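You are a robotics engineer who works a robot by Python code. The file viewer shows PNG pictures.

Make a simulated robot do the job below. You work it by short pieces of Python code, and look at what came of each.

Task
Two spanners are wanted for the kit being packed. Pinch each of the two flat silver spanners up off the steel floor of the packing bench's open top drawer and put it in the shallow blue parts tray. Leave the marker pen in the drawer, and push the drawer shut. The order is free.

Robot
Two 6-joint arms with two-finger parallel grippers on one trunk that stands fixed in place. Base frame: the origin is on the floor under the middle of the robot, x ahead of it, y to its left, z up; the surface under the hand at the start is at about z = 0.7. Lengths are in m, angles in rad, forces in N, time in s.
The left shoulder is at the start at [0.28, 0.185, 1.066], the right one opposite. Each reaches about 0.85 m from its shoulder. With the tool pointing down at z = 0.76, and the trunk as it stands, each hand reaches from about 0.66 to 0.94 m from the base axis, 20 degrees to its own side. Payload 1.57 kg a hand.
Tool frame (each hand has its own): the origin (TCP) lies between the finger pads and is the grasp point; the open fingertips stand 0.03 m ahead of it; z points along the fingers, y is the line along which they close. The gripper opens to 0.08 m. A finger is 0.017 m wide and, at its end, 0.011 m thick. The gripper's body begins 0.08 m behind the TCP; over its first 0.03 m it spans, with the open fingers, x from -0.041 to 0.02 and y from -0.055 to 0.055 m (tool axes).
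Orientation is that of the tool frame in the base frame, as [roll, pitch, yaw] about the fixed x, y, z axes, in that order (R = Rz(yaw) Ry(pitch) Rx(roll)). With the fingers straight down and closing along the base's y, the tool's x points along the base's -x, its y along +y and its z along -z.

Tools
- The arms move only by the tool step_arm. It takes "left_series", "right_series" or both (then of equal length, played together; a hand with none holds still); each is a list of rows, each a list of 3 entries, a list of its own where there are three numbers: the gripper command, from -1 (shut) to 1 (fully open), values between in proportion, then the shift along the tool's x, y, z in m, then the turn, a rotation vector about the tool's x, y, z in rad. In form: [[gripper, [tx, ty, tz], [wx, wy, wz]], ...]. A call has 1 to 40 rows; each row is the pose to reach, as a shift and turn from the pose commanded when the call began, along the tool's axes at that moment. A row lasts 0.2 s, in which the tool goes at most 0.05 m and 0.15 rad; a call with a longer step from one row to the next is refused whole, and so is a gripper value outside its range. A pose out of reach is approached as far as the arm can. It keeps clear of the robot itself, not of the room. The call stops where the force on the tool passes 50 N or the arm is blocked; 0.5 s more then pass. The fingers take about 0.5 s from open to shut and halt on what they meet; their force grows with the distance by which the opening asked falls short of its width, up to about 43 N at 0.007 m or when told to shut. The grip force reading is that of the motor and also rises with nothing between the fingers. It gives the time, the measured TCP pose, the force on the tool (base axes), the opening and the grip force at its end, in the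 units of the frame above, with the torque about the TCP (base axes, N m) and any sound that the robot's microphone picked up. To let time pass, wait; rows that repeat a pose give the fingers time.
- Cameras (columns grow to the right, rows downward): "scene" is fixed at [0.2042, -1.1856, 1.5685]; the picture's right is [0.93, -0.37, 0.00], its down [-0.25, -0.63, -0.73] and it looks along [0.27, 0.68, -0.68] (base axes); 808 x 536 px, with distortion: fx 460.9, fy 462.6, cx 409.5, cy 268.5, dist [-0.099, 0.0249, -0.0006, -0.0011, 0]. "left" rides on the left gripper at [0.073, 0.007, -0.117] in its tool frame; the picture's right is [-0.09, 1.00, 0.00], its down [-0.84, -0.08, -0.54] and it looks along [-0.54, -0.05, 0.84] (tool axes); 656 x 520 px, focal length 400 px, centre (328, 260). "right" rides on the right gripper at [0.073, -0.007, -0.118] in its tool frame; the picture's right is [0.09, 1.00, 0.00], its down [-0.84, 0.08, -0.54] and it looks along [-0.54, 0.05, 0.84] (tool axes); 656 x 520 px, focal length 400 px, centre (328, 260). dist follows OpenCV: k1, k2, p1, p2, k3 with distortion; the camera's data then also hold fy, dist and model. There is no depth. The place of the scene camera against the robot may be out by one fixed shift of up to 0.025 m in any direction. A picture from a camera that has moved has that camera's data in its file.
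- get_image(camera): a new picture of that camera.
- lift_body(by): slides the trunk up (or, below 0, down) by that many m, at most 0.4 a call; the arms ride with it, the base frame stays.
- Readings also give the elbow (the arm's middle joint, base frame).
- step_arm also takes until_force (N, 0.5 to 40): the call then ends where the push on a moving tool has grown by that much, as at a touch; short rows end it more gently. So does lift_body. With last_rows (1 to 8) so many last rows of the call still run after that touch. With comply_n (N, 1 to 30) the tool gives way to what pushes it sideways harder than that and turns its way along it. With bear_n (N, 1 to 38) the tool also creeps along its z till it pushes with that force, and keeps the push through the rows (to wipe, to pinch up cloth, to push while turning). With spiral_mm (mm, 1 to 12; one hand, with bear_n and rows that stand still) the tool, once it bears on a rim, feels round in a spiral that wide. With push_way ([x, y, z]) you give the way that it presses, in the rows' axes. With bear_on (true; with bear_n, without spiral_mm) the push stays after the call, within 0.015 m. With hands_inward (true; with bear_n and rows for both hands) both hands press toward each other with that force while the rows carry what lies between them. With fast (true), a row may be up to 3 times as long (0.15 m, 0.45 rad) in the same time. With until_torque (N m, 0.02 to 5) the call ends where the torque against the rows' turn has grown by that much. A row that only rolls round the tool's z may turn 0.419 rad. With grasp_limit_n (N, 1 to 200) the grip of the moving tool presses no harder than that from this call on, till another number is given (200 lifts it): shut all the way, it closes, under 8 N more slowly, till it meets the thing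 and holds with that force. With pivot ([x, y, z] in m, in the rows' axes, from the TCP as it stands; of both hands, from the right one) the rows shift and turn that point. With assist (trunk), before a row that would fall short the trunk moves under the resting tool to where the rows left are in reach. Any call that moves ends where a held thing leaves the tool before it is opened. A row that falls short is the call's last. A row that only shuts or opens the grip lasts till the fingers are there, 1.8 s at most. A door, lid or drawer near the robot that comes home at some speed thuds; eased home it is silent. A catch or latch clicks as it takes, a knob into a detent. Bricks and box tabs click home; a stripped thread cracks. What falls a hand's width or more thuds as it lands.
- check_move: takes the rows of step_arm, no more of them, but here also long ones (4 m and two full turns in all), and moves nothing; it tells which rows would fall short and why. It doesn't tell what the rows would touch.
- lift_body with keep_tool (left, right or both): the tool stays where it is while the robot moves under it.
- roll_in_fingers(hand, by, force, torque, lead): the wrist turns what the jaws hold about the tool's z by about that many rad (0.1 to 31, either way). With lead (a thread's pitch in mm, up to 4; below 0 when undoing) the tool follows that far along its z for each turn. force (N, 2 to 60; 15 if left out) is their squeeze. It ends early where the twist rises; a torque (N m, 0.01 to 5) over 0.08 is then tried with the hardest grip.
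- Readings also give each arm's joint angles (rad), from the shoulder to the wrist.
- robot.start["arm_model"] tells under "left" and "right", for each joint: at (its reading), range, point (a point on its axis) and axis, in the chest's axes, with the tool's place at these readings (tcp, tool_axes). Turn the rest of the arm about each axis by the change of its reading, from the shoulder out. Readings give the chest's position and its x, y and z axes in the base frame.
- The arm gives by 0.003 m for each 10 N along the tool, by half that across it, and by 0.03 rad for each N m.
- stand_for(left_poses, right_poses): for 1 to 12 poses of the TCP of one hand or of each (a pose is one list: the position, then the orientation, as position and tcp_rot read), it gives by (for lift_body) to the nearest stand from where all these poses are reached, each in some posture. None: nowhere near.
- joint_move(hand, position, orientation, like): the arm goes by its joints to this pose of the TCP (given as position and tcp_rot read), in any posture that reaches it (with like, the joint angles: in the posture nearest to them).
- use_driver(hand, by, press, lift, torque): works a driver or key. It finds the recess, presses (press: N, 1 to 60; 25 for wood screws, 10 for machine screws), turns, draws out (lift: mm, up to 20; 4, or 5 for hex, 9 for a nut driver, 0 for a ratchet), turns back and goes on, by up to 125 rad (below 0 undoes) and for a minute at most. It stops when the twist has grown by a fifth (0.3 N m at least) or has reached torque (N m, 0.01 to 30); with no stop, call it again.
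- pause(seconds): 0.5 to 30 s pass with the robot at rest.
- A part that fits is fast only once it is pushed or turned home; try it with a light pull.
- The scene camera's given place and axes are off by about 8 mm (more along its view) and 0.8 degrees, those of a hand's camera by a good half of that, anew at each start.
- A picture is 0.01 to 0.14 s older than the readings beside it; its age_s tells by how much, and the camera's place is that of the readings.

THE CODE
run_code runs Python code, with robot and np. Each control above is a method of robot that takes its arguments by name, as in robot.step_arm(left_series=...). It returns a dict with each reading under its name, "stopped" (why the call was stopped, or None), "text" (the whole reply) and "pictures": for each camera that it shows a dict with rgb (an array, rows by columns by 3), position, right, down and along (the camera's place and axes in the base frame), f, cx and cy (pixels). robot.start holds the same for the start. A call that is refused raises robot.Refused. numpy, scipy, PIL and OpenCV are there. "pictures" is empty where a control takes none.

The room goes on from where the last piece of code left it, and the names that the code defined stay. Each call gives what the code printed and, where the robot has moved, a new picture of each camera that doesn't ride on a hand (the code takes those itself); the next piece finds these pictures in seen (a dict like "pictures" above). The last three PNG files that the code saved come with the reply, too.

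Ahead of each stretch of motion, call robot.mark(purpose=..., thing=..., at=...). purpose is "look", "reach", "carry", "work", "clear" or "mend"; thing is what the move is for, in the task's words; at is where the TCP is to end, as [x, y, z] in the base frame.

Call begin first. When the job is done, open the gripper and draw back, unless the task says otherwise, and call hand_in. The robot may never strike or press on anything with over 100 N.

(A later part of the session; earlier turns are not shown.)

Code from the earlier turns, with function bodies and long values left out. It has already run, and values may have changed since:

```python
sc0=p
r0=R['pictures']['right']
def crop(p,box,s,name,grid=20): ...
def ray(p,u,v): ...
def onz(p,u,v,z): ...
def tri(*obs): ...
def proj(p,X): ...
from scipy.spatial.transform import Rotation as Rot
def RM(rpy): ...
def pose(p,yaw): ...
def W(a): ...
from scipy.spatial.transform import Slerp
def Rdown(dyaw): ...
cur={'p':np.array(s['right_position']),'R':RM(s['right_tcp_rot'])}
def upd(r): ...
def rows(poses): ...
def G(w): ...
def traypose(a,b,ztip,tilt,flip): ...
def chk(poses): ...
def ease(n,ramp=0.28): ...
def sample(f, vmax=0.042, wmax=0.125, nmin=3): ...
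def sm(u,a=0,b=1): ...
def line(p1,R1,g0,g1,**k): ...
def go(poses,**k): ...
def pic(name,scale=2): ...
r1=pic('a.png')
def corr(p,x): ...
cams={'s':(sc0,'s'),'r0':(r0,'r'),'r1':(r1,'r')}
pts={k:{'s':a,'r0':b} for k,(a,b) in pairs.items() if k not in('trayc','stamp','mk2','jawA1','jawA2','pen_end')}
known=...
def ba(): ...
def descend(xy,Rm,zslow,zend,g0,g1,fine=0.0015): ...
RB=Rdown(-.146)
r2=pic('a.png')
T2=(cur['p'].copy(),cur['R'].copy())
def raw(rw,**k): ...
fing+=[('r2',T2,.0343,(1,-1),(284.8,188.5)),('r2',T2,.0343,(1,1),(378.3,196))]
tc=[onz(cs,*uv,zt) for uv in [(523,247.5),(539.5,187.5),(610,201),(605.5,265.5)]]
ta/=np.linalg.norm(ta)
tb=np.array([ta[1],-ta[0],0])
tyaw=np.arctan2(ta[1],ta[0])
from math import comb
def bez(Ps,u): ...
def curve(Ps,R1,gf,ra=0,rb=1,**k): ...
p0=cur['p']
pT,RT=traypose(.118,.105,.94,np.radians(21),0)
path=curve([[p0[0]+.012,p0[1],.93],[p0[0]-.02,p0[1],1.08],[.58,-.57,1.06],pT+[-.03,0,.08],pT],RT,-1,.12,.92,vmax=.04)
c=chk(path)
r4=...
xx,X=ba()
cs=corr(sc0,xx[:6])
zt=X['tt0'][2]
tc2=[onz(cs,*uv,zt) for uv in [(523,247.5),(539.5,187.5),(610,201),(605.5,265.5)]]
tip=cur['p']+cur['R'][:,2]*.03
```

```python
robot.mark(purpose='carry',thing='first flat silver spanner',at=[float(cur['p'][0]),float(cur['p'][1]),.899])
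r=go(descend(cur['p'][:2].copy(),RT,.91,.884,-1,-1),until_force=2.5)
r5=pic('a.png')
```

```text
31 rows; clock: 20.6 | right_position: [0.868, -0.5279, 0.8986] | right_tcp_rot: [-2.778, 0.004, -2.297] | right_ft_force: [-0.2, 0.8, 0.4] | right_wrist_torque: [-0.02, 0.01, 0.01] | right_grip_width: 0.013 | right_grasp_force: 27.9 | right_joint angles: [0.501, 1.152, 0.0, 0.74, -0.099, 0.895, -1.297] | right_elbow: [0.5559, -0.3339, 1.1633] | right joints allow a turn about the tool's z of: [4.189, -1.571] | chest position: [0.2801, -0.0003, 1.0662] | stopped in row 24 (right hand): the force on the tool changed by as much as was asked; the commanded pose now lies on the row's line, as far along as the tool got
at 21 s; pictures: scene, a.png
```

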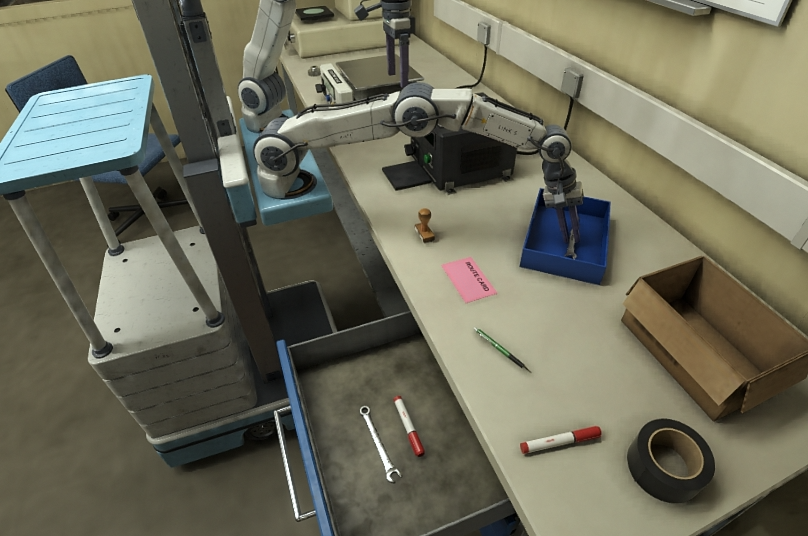

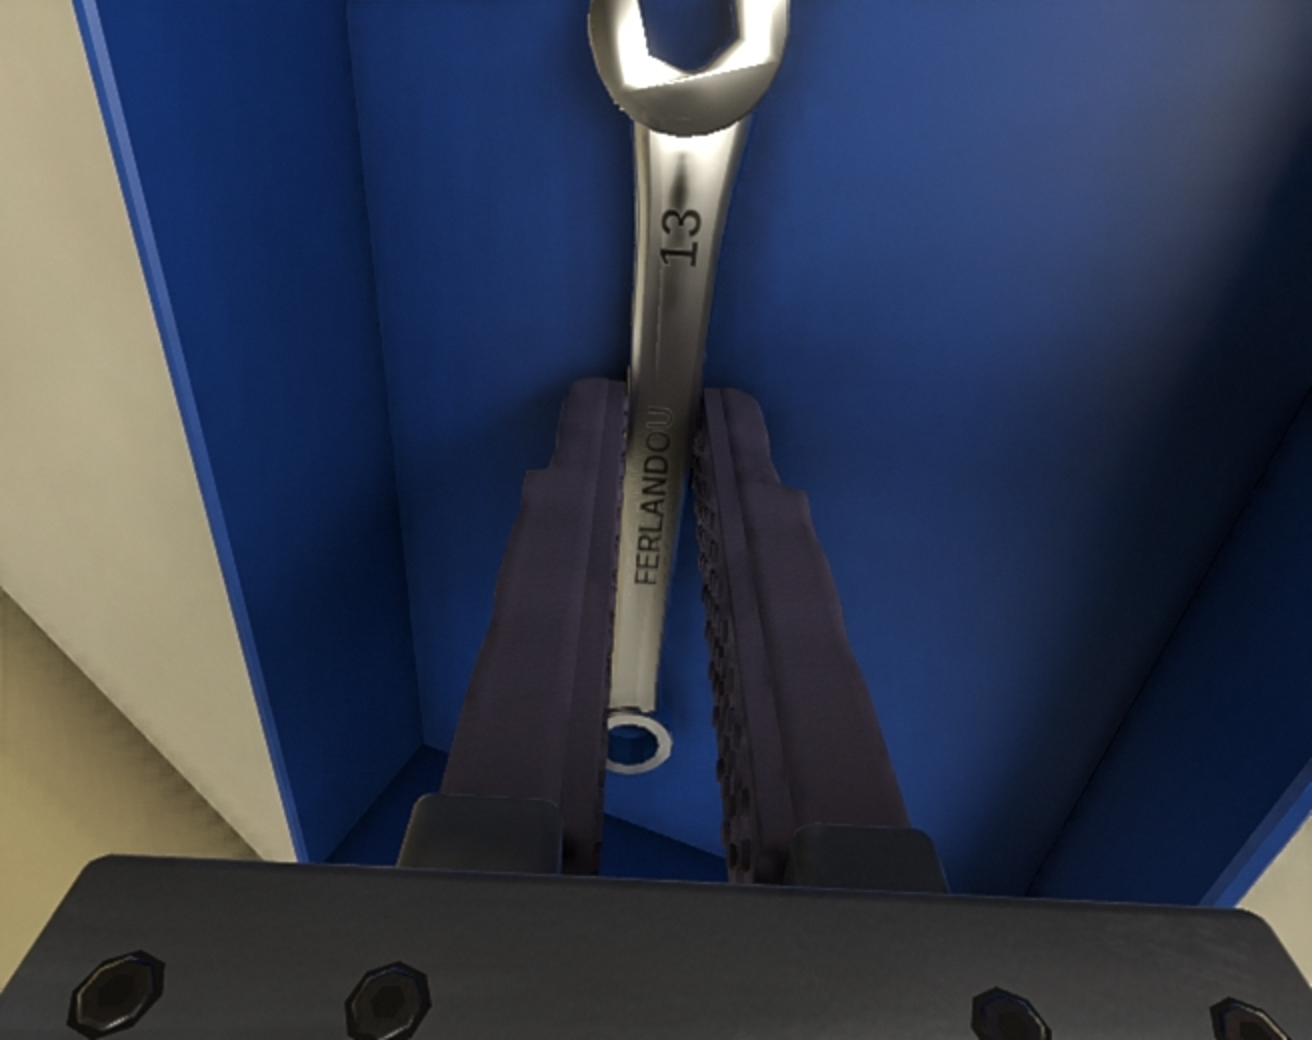

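```python
def release(w,up):
    v=cur['R'].T@np.array([0,0,up])
    return raw([[G(w),(v*.6).tolist(),[0,0,0]],[G(w),v.tolist(),[0,0,0]]])
robot.mark(purpose='clear',thing='first flat silver spanner',at=(cur['p']+[0,0,.003]).tolist())
r=release(.027,.003)
r6=pic('a.png')
c0=corr(r0,xx[6:12]);c1=corr(r1,xx[6:12]);c2=corr(r2,xx[6:12])
for uv in [(121,56),(126,68.5),(150,53),(150,64.3),(180,54.5),(180,64.5),(225,56),(225,65.5),(248,61.5)]: print('r0',uv,onz(c0,*uv,.705))
for uv in [(2,213),(2,233),(70,207.5),(70,227),(135,201),(135,222.5)]: print('r1',uv,onz(c1,*uv,.705))
for uv in [(366,416),(377.5,443),(389,467),(400.8,475.8),(393.5,481.5)]: print('s',uv,onz(cs,*uv,.705))
```

```text
clock: 21.3 | right_position: [0.8675, -0.5276, 0.9007] | right_tcp_rot: [-2.778, 0.004, -2.297] | right_ft_force: [-0.3, 0.7, 1.0] | right_wrist_torque: [0.01, 0.0, 0.06] | right_grip_width: 0.0272 | right_grasp_force: 0.1 | right_joint angles: [0.501, 1.148, 0.0, 0.737, -0.099, 0.902, -1.297] | right_elbow: [0.5568, -0.3372, 1.1684] | right joints allow a turn about the tool's z of: [4.189, -1.571] | chest position: [0.2801, -0.0003, 1.0662]
r0 (121, 56) [ 0.305  -0.8487  0.705 ]
r0 (126, 68.5) [ 0.3203 -0.8448  0.705 ]
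r0 (150, 53) [ 0.2977 -0.8086  0.705 ]
r0 (150, 64.3) [ 0.3119 -0.8107  0.705 ]
r0 (180, 54.5) [ 0.296  -0.7679  0.705 ]
r0 (180, 64.5) [ 0.3085 -0.7693  0.705 ]
r0 (225, 56) [ 0.2923 -0.7067  0.705 ]
r0 (225, 65.5) [ 0.3042 -0.7073  0.705 ]
r0 (248, 61.5) [ 0.2964 -0.6754  0.705 ]
r1 (2, 213) [ 0.2979 -0.7765  0.705 ]
r1 (2, 233) [ 0.3104 -0.7825  0.705 ]
r1 (70, 207.5) [ 0.2958 -0.7377  0.705 ]
r1 (70, 227) [ 0.3078 -0.7423  0.705 ]
r1 (135, 201) [ 0.293 -0.701  0.705]
r1 (135, 222.5) [ 0.306  -0.7048  0.705 ]
s (366, 416) [ 0.296 -0.697  0.705]
s (377.5, 443) [ 0.2992 -0.7623  0.705 ]
s (389, 467) [ 0.304  -0.8169  0.705 ]
s (400.8, 475.8) [ 0.3189 -0.8412  0.705 ]
s (393.5, 481.5) [ 0.3024 -0.8464  0.705 ]
at 21 s; pictures: scene, a.png
```

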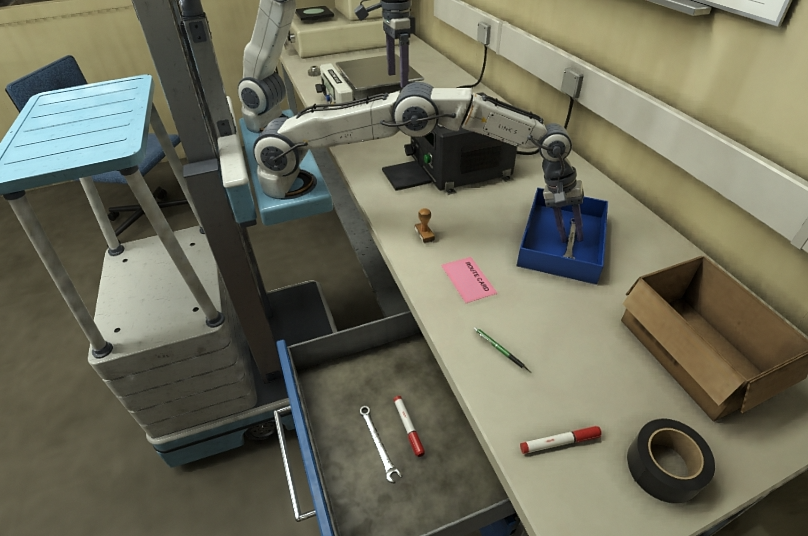

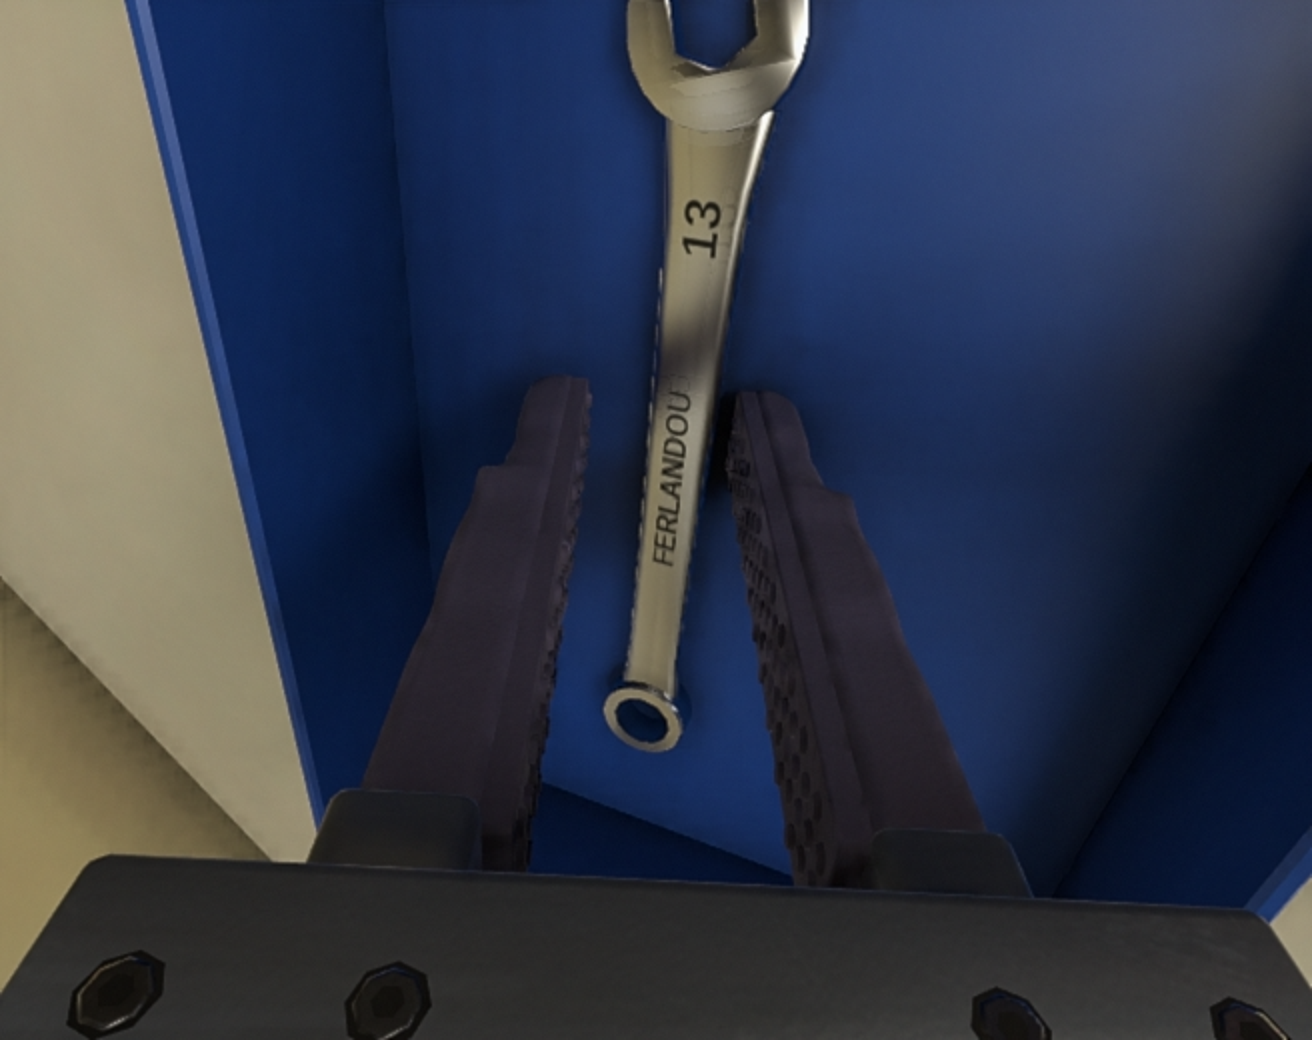

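```python
RA=Rdown(-1.51);pA=np.array([.303,-.767,.775]);p0=cur['p'].copy()
def curve(Ps,R1,gf,ra=0,rb=1,**k):
    Ps=[cur['p'].copy()]+list(Ps);sl=Slerp([0,1],Rot.from_matrix([cur['R'],R1]))
    tt=np.linspace(0,1,201);ee=np.r_[0,ease(200,.25)]
    return sample(lambda u:(bez(Ps,u),sl(np.clip(np.interp((u-ra)/(rb-ra),tt,ee),0,1)).as_matrix(),gf(u) if callable(gf) else gf),**k)
path=curve([p0+[-.015,.014,.13],[.76,-.53,1.07],[.30,-.72,1.10],[.303,-.767,.95],pA],RA,lambda u:G(.027+.009*sm(u,.3,.4)),.1,.9,vmax=.045,wmax=.14)
for p,Rm,g in path: print(p+Rm[:,2]*.03,round(g,2))
c=chk(path);print(c)
if c.startswith('every'):
    robot.mark(purpose='reach',thing='second flat silver spanner',at=[.303,-.767,.7305])
    r=go(path)
    r7=pic('a.png')
```

```text
[ 0.874  -0.5335  0.8838] -0.33
[ 0.8659 -0.5316  0.9133] -0.33
[ 0.8432 -0.534   0.9482] -0.33
[ 0.8105 -0.5421  0.9729] -0.33
[ 0.7806 -0.551   0.9867] -0.33
[ 0.7505 -0.5609  0.9965] -0.33
[ 0.7182 -0.5721  1.004 ] -0.28
[ 0.6835 -0.5847  1.0094] -0.16
[ 0.6469 -0.5985  1.0126] -0.1
[ 0.6093 -0.6132  1.0137] -0.1
[ 0.5713 -0.6286  1.0124] -0.1
[ 0.5336 -0.6444  1.0088] -0.1
[ 0.4971 -0.6602  1.0027] -0.1
[ 0.4624 -0.6758  0.994 ] -0.1
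[ 0.4303 -0.6908  0.9828] -0.1
[ 0.4012 -0.7049  0.9689] -0.1
[ 0.3756 -0.7179  0.9524] -0.1
[ 0.3535 -0.7299  0.9328] -0.1
[ 0.3336 -0.7415  0.9074] -0.1
[ 0.3163 -0.7533  0.8705] -0.1
[ 0.3067 -0.7615  0.8286] -0.1
[ 0.3034 -0.7658  0.787 ] -0.1
[ 0.303  -0.7669  0.7563] -0.1
[ 0.303 -0.767  0.745] -0.1
every row is in reach
24 rows; clock: 26.6 | right_position: [0.3057, -0.7695, 0.7738] | right_tcp_rot: [3.136, 0.004, 1.636] | right_ft_force: [-0.7, -0.6, -0.4] | right_wrist_torque: [0.02, -0.01, -0.02] | right_grip_width: 0.0361 | right_grasp_force: 0.1 | right_joint angles: [1.529, 1.253, 0.0, 0.918, 0.007, 0.967, -0.026] | right_elbow: [0.2932, -0.5082, 1.1361] | right joints allow a turn about the tool's z of: [2.967, -2.967] | chest position: [0.2801, -0.0004, 1.0662]
at 27 s; pictures: scene, a.png
```

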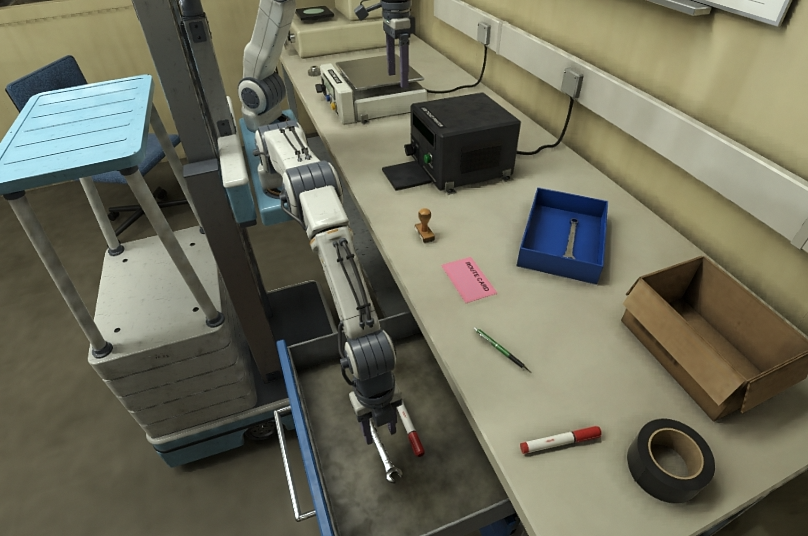

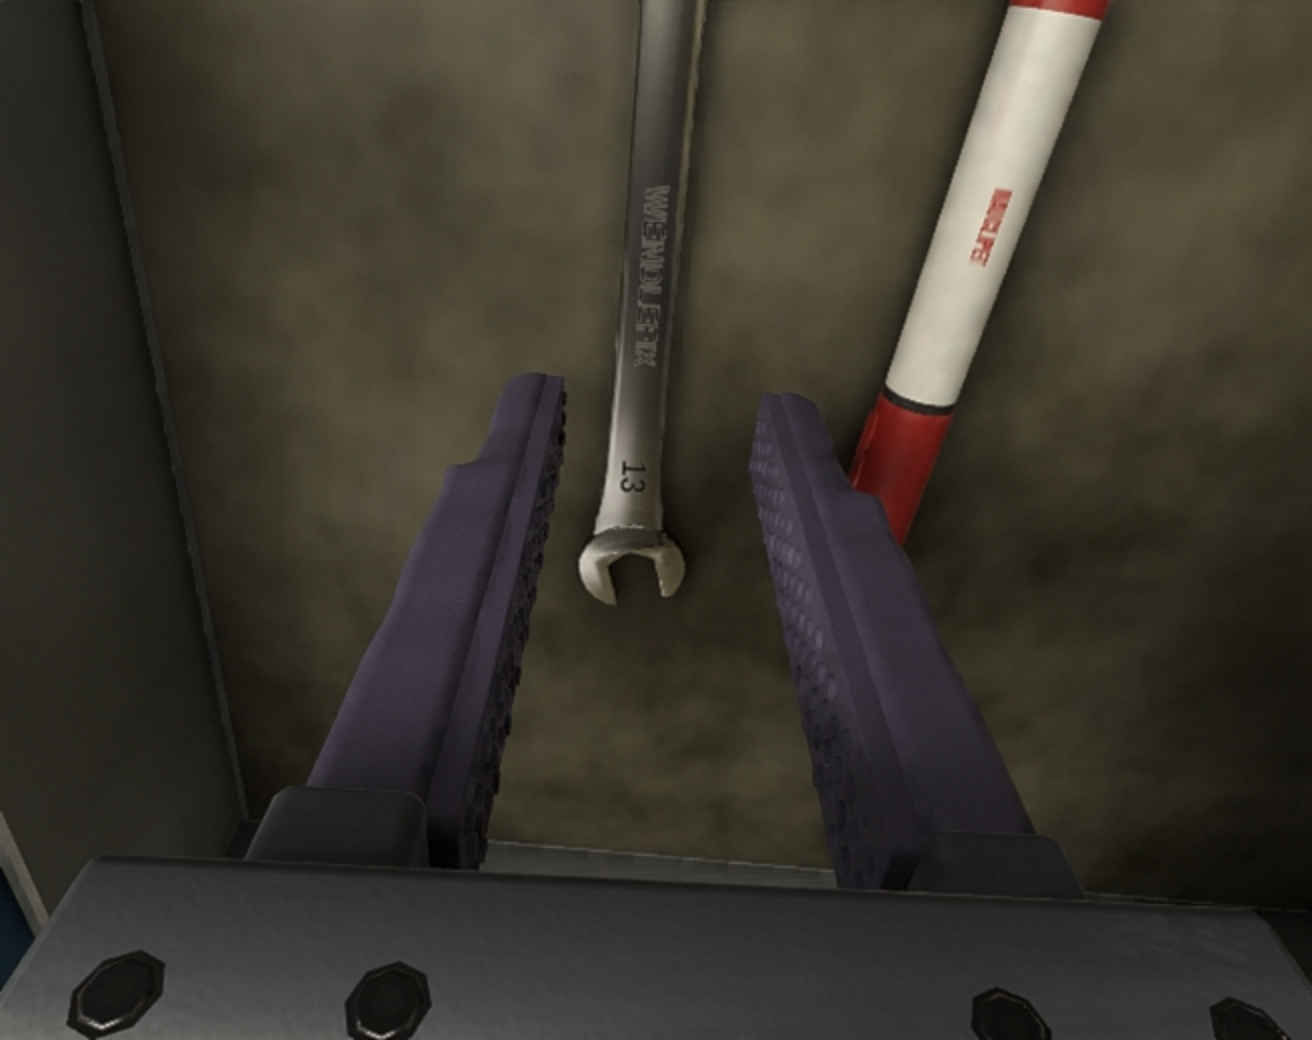

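```python
c7=corr(r7,xx[6:12]);sc7=seen['scene']
mid=[(onz(c7,*a,.704)+onz(c7,*b,.704))/2 for a,b in [((320,10),(352,12)),((314,100),(342.5,102)),((307,190),(333,192)),((303,235),(330,237))]]
mid=np.array(mid);print(mid,onz(c7,305,301,.705),onz(c7,333,298,.705))
k=np.polyfit(mid[:,1],mid[:,0],1);yA=-.767;xA=np.polyval(k,yA);ang=np.arctan2(-1,-k[0]);print(xA,ang)
print('front wall',onz(c7,48,0,.70),onz(c7,125,410,.70),'side',onz(c7,245,421,.70),onz(c7,415,436,.70))
if abs(xA-.303)<.005 and abs(ang+1.51)<.05:
    RA=Rdown(ang)
    robot.mark(purpose='reach',thing='second flat silver spanner',at=[float(xA),yA,.7305])
    r=go(descend([xA,yA],RA,.737,.722,G(.036),G(.036)),until_force=2.5)
    r8=pic('a.png')
```

```text
[[ 0.2977 -0.7045  0.704 ]
 [ 0.2999 -0.7381  0.704 ]
 [ 0.3023 -0.7805  0.704 ]
 [ 0.3041 -0.8062  0.704 ]] [ 0.3034 -0.8503  0.705 ] [ 0.3194 -0.8456  0.705 ]
0.3016145037509128 -1.5086244049437934
front wall [ 0.1848 -0.7184  0.7   ] [ 0.1838 -0.978   0.7   ] side [ 0.2727 -0.978   0.7   ] [ 0.4067 -0.9774  0.7   ]
19 rows; clock: 30.2 | right_position: [0.3003, -0.7675, 0.7291] | right_tcp_rot: [-3.138, -0.002, 1.627] | right_ft_force: [0.4, 0.6, 1.3] | right_wrist_torque: [-0.01, -0.04, 0.0] | right_grip_width: 0.0364 | right_grasp_force: 0.0 | right_joint angles: [1.534, 1.346, 0.0, 0.88, -0.002, 0.916, -0.019] | right_elbow: [0.293, -0.5128, 1.1085] | right joints allow a turn about the tool's z of: [2.967, -2.967] | chest position: [0.28, -0.0003, 1.0661] | stopped in row 16 (right hand): the force on the tool changed by as much as was asked; the commanded pose now lies on the row's line, as far along as the tool got
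at 30 s; pictures: scene, a.png
```

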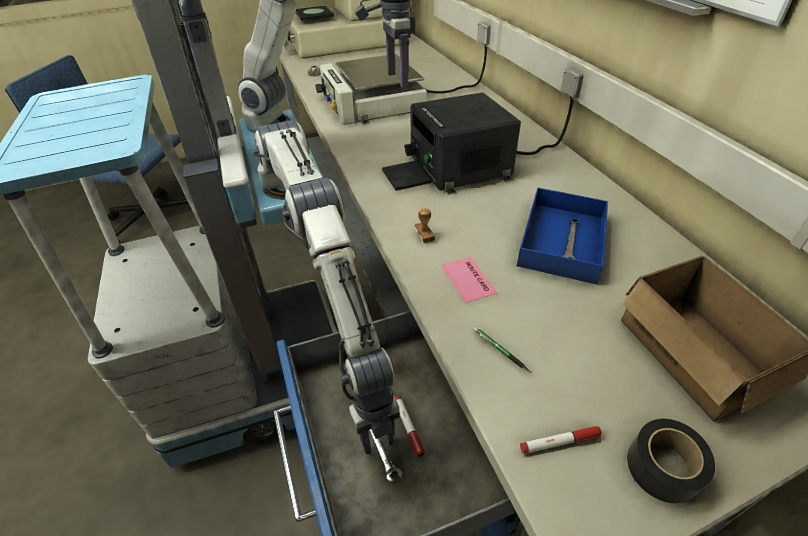

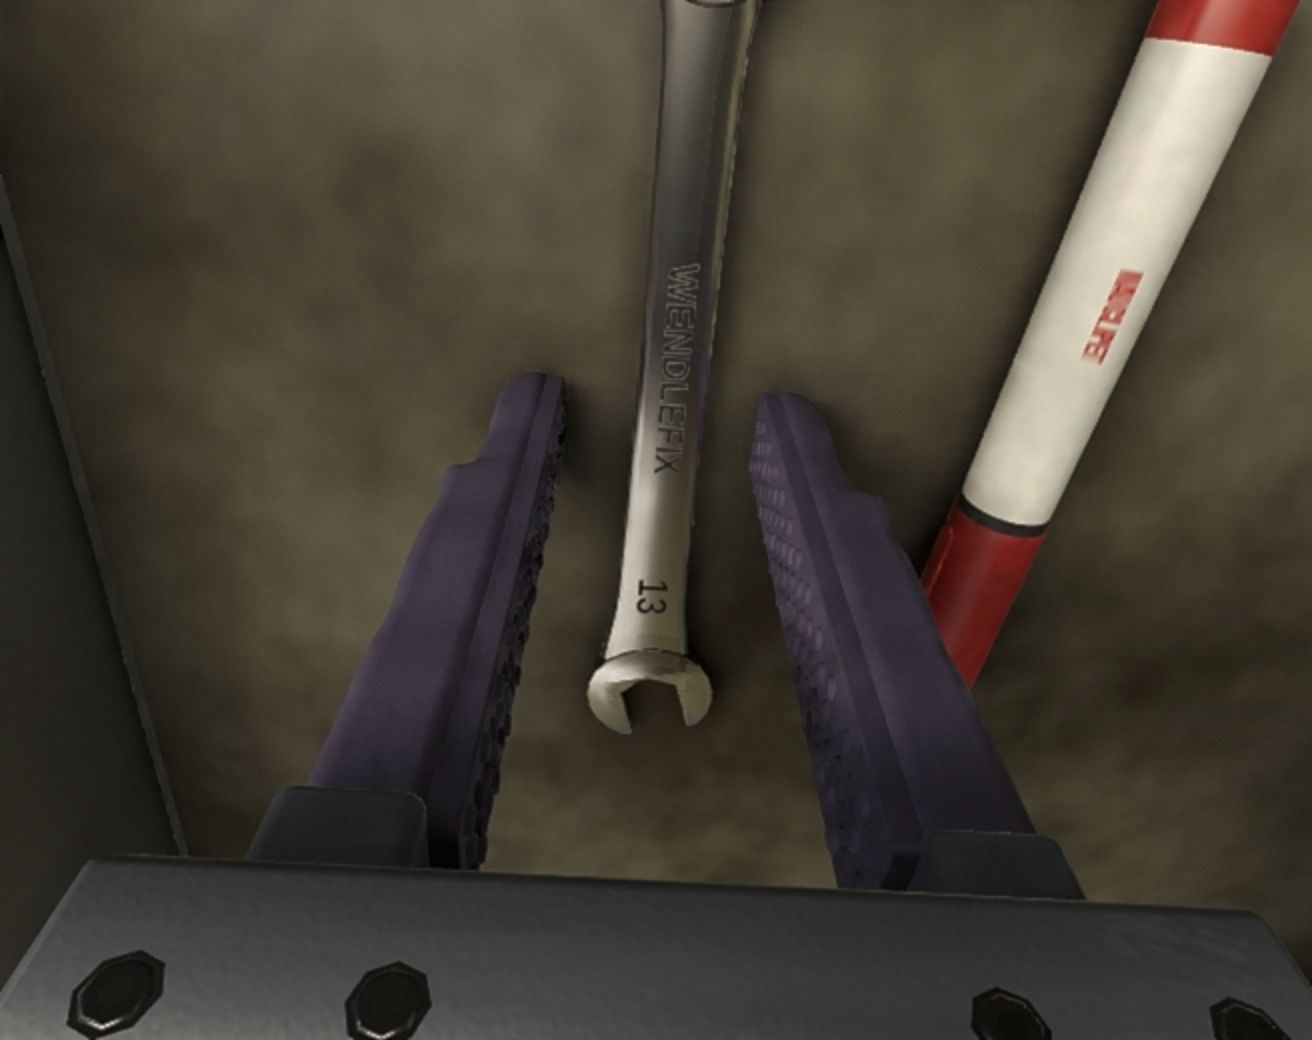

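```python
robot.mark(purpose='reach',thing='second flat silver spanner',at=[.3015,-.7675,.7295])
r=raw([[-1,[0,0.001,0],[0,0,0]],[-1,[0,0.001,0],[0,0,0]]],grasp_limit_n=35)
r9=pic('a.png')
crop(sc7,(500,170,630,300),8,'b.png',10)
```

```text
clock: 31.2 | right_position: [0.3006, -0.7676, 0.7293] | right_tcp_rot: [-3.138, -0.002, 1.627] | right_ft_force: [0.0, 0.3, 0.6] | right_wrist_torque: [0.02, 0.02, 0.0] | right_grip_width: 0.0126 | right_grasp_force: 27.3 | right_joint angles: [1.534, 1.346, 0.0, 0.88, -0.002, 0.918, -0.019] | right_elbow: [0.293, -0.5128, 1.1085] | right joints allow a turn about the tool's z of: [2.967, -2.967] | chest position: [0.2801, -0.0003, 1.0662]
at 31 s; pictures: scene, a.png, b.png
```

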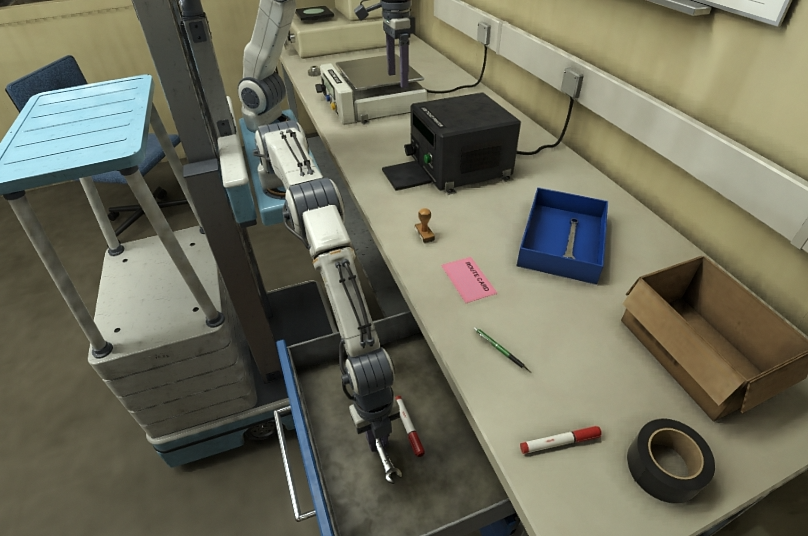

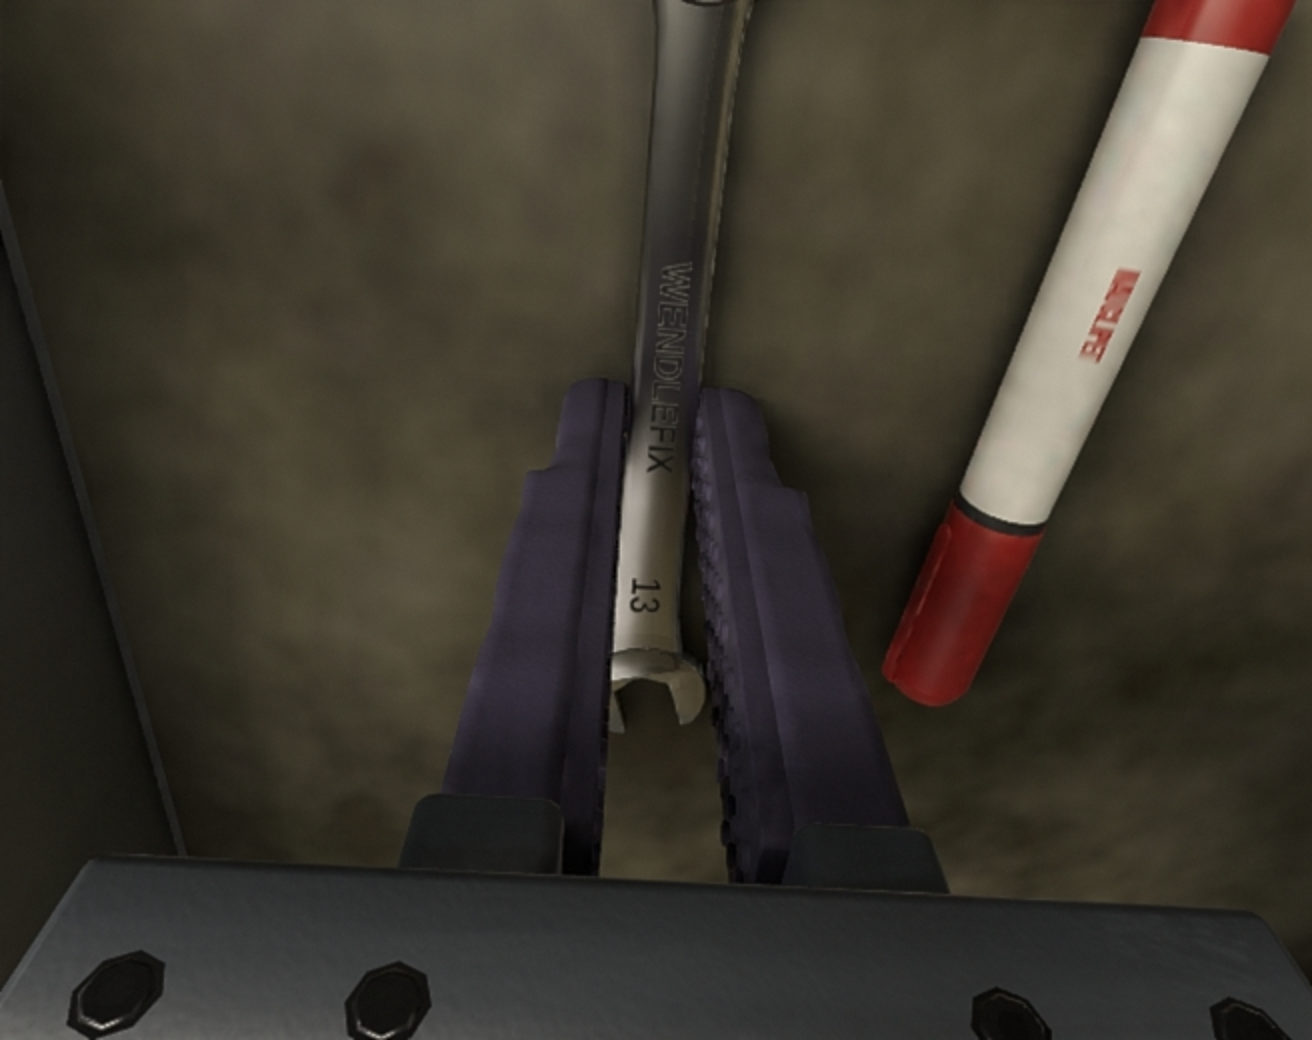

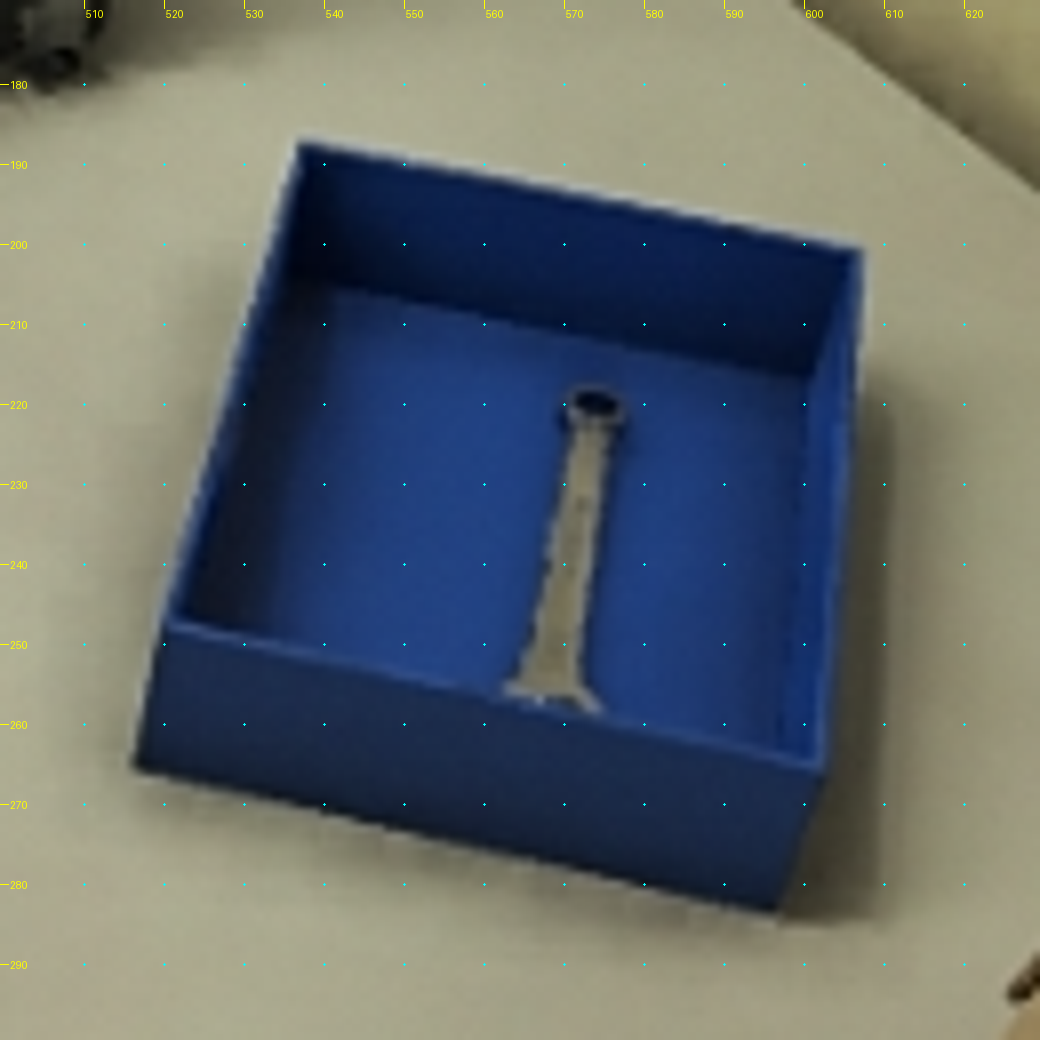

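```python
tc_old=tc2
tc=[onz(cs,*uv,zt) for uv in [(520,247),(536.7,187),(607.3,200.5),(602.3,265.3)]];print(np.array(tc)-np.array(tc_old))
for uv in [(573.7,220),(569,252)]:
    q=onz(cs,*uv,.872)-tc[0];print('first spanner a,b',q@ta,q@tb)
pT,RT=traypose(.125,.058,.935,np.radians(10),1);p0=cur['p'].copy()
path=curve([[p0[0],p0[1],.93],[p0[0]-.04,p0[1]+.01,1.07],[.56,-.62,1.06],pT+[-.03,0,.085],pT],RT,-1,.2,.92,vmax=.04)
for p,Rm,g in path:
    tip=p+Rm[:,2]*.03;print(tip,tip+Rm[:,0]*.095)
c=chk(path);print(c)
if c.startswith('every'):
    robot.mark(purpose='carry',thing='second flat silver spanner',at=traypose(.125,.058,.868,np.radians(10),1)[0].tolist())
    r=go(path)
    r10=pic('a.png')
```

```text
[[-0.0053  0.004   0.    ]
 [-0.0056  0.0047  0.    ]
 [-0.0051  0.0043  0.    ]
 [-0.0061  0.0032  0.    ]]
first spanner a,b 0.20348947935509248 0.10802418877284904
first spanner a,b 0.07227055303887182 0.10916241742674257
[ 0.3005 -0.7675  0.7091] [ 0.2951 -0.6727  0.7093]
[ 0.3001 -0.7673  0.736 ] [ 0.2948 -0.6725  0.7361]
[ 0.2997 -0.7665  0.7726] [ 0.2944 -0.6716  0.7728]
[ 0.3006 -0.7642  0.8109] [ 0.2952 -0.6694  0.8111]
[ 0.3045 -0.7599  0.8488] [ 0.2991 -0.6651  0.849 ]
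[ 0.3136 -0.7526  0.8853] [ 0.3085 -0.6578  0.8855]
[ 0.3298 -0.7419  0.9183] [ 0.3276 -0.6469  0.9182]
[ 0.3531 -0.728   0.9456] [ 0.3563 -0.6331  0.9451]
[ 0.3815 -0.7123  0.9665] [ 0.3909 -0.6178  0.9655]
[ 0.4127 -0.6956  0.9817] [ 0.4281 -0.6019  0.9805]
[ 0.4455 -0.6786  0.9927] [ 0.4662 -0.5859  0.9913]
[ 0.4792 -0.6614  1.0004] [ 0.5049 -0.57    0.9989]
[ 0.5133 -0.6444  1.0055] [ 0.5437 -0.5544  1.0039]
[ 0.5477 -0.6274  1.0085] [ 0.5825 -0.539   1.0069]
[ 0.5823 -0.6105  1.0097] [ 0.6214 -0.5239  1.0082]
[ 0.6169 -0.5938  1.0092] [ 0.6602 -0.5092  1.0078]
[ 0.6516 -0.5772  1.0072] [ 0.6989 -0.4948  1.006 ]
[ 0.6862 -0.5609  1.0036] [ 0.7376 -0.481   1.0026]
[ 0.7207 -0.5449  0.9981] [ 0.7762 -0.4678  0.9974]
[ 0.7549 -0.5294  0.9903] [ 0.8141 -0.455   0.9899]
[ 0.7885 -0.5146  0.979 ] [ 0.8505 -0.4426  0.9789]
[ 0.8187 -0.5021  0.9626] [ 0.8817 -0.431   0.9626]
[ 0.8367 -0.4962  0.9438] [ 0.8997 -0.4251  0.9438]
[ 0.8409 -0.4956  0.935 ] [ 0.9039 -0.4246  0.935 ]
every row is in reach
24 rows; clock: 36.5 | right_position: [0.8378, -0.4854, 0.9646] | right_tcp_rot: [2.968, -0.001, 0.846] | right_ft_force: [-0.2, 0.3, -1.5] | right_wrist_torque: [0.01, 0.03, -0.03] | right_grip_width: 0.0128 | right_grasp_force: 29.8 | right_joint angles: [0.482, 1.056, 0.0, 0.67, -0.042, 1.248, 1.824] | right_elbow: [0.5509, -0.3259, 1.197] | right joints allow a turn about the tool's z of: [1.047, -4.712] | chest position: [0.2802, -0.0003, 1.0662]
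at 36 s; pictures: scene, a.png
```

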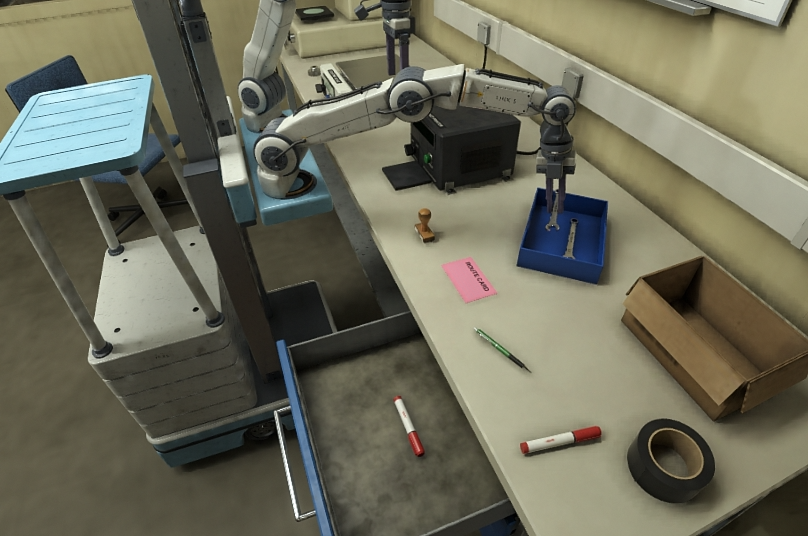

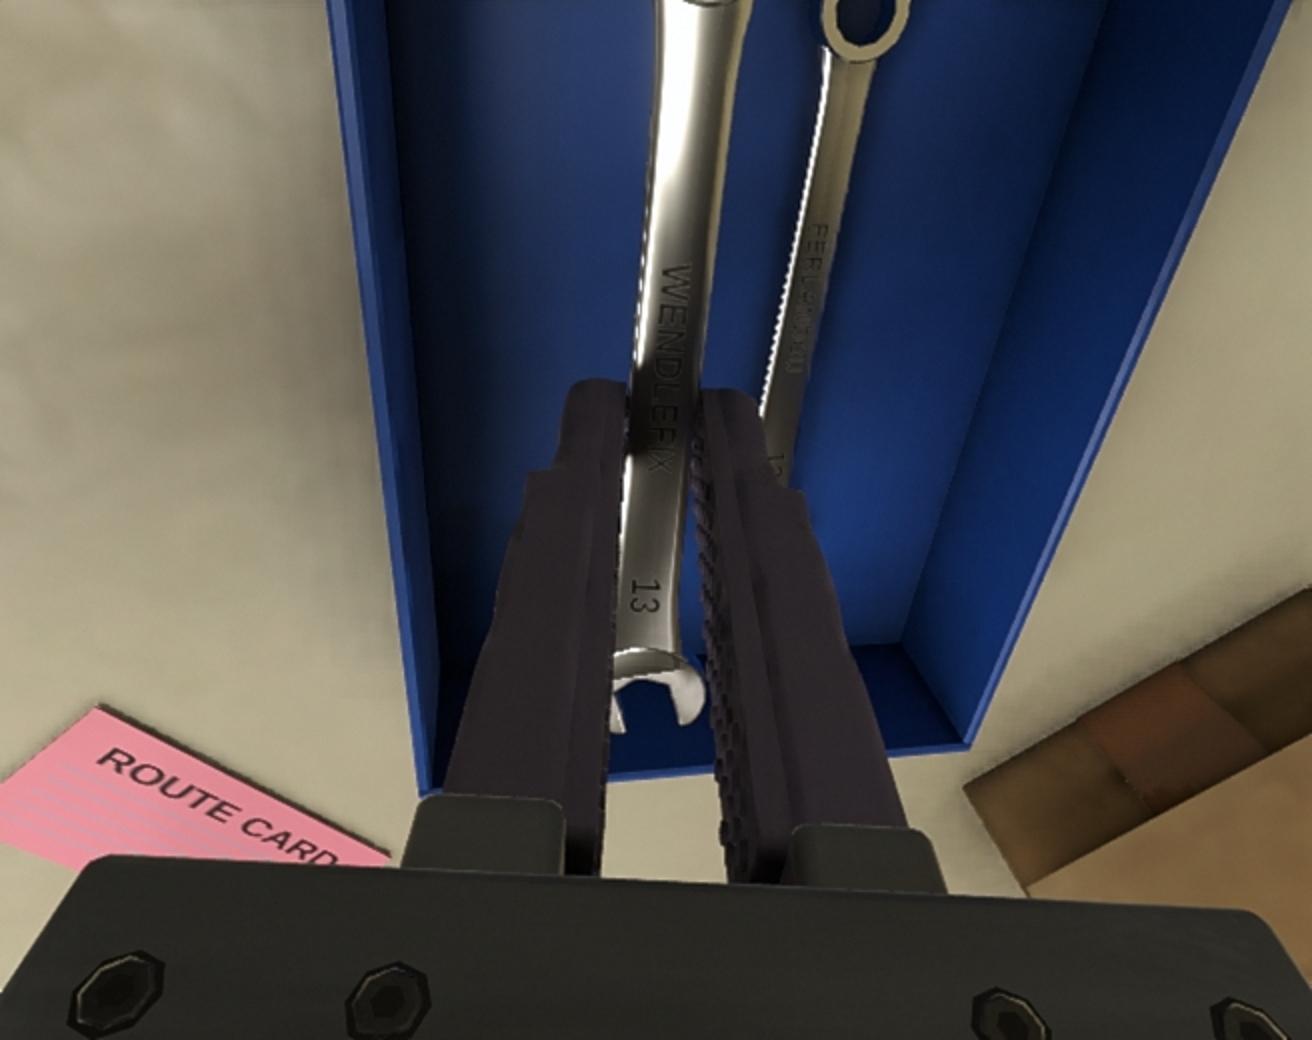

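```python
robot.mark(purpose='carry',thing='second flat silver spanner',at=[float(cur['p'][0]),float(cur['p'][1]),.8975])
r=go(descend(cur['p'][:2].copy(),RT,.905,.888,-1,-1),until_force=2.5)
if r['stopped'] and abs(cur['p'][2]-.8975)<.004:
    robot.mark(purpose='clear',thing='second flat silver spanner',at=(cur['p']+[0,0,.004]).tolist())
    u=cur['R'].T@np.array([0,0,1.])
    r=raw([[-1,(u*.0015).tolist(),[0,0,0]],[G(.02),(u*.003).tolist(),[0,0,0]],[G(.027),(u*.004).tolist(),[0,0,0]]])
r11=pic('a.png')
```

```text
25 rows; clock: 41.5 | right_position: [0.8376, -0.4872, 0.8966] | right_tcp_rot: [2.97, -0.001, 0.848] | right_ft_force: [0.7, -0.3, 0.5] | right_wrist_torque: [-0.01, 0.03, 0.0] | right_grip_width: 0.0128 | right_grasp_force: 29.2 | right_joint angles: [0.483, 1.114, 0.0, 0.787, -0.045, 1.073, 1.829] | right_elbow: [0.5526, -0.329, 1.1792] | right joints allow a turn about the tool's z of: [1.047, -4.712] | chest position: [0.2801, -0.0003, 1.0662] | stopped in row 23 (right hand): the force on the tool changed by as much as was asked; the commanded pose now lies on the row's line, as far along as the tool got
clock: 42.5 | right_position: [0.8372, -0.4883, 0.9006] | right_tcp_rot: [2.97, 0.0, 0.848] | right_ft_force: [0.6, 0.6, -0.5] | right_wrist_torque: [-0.03, 0.0, 0.02] | right_grip_width: 0.0267 | right_grasp_force: 0.1 | right_joint angles: [0.483, 1.108, 0.0, 0.782, -0.047, 1.086, 1.831] | right_elbow: [0.5539, -0.3283, 1.1787] | right joints allow a turn about the tool's z of: [1.047, -4.712] | chest position: [0.2801, -0.0003, 1.0662]
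at 42 s; pictures: scene, a.png
```

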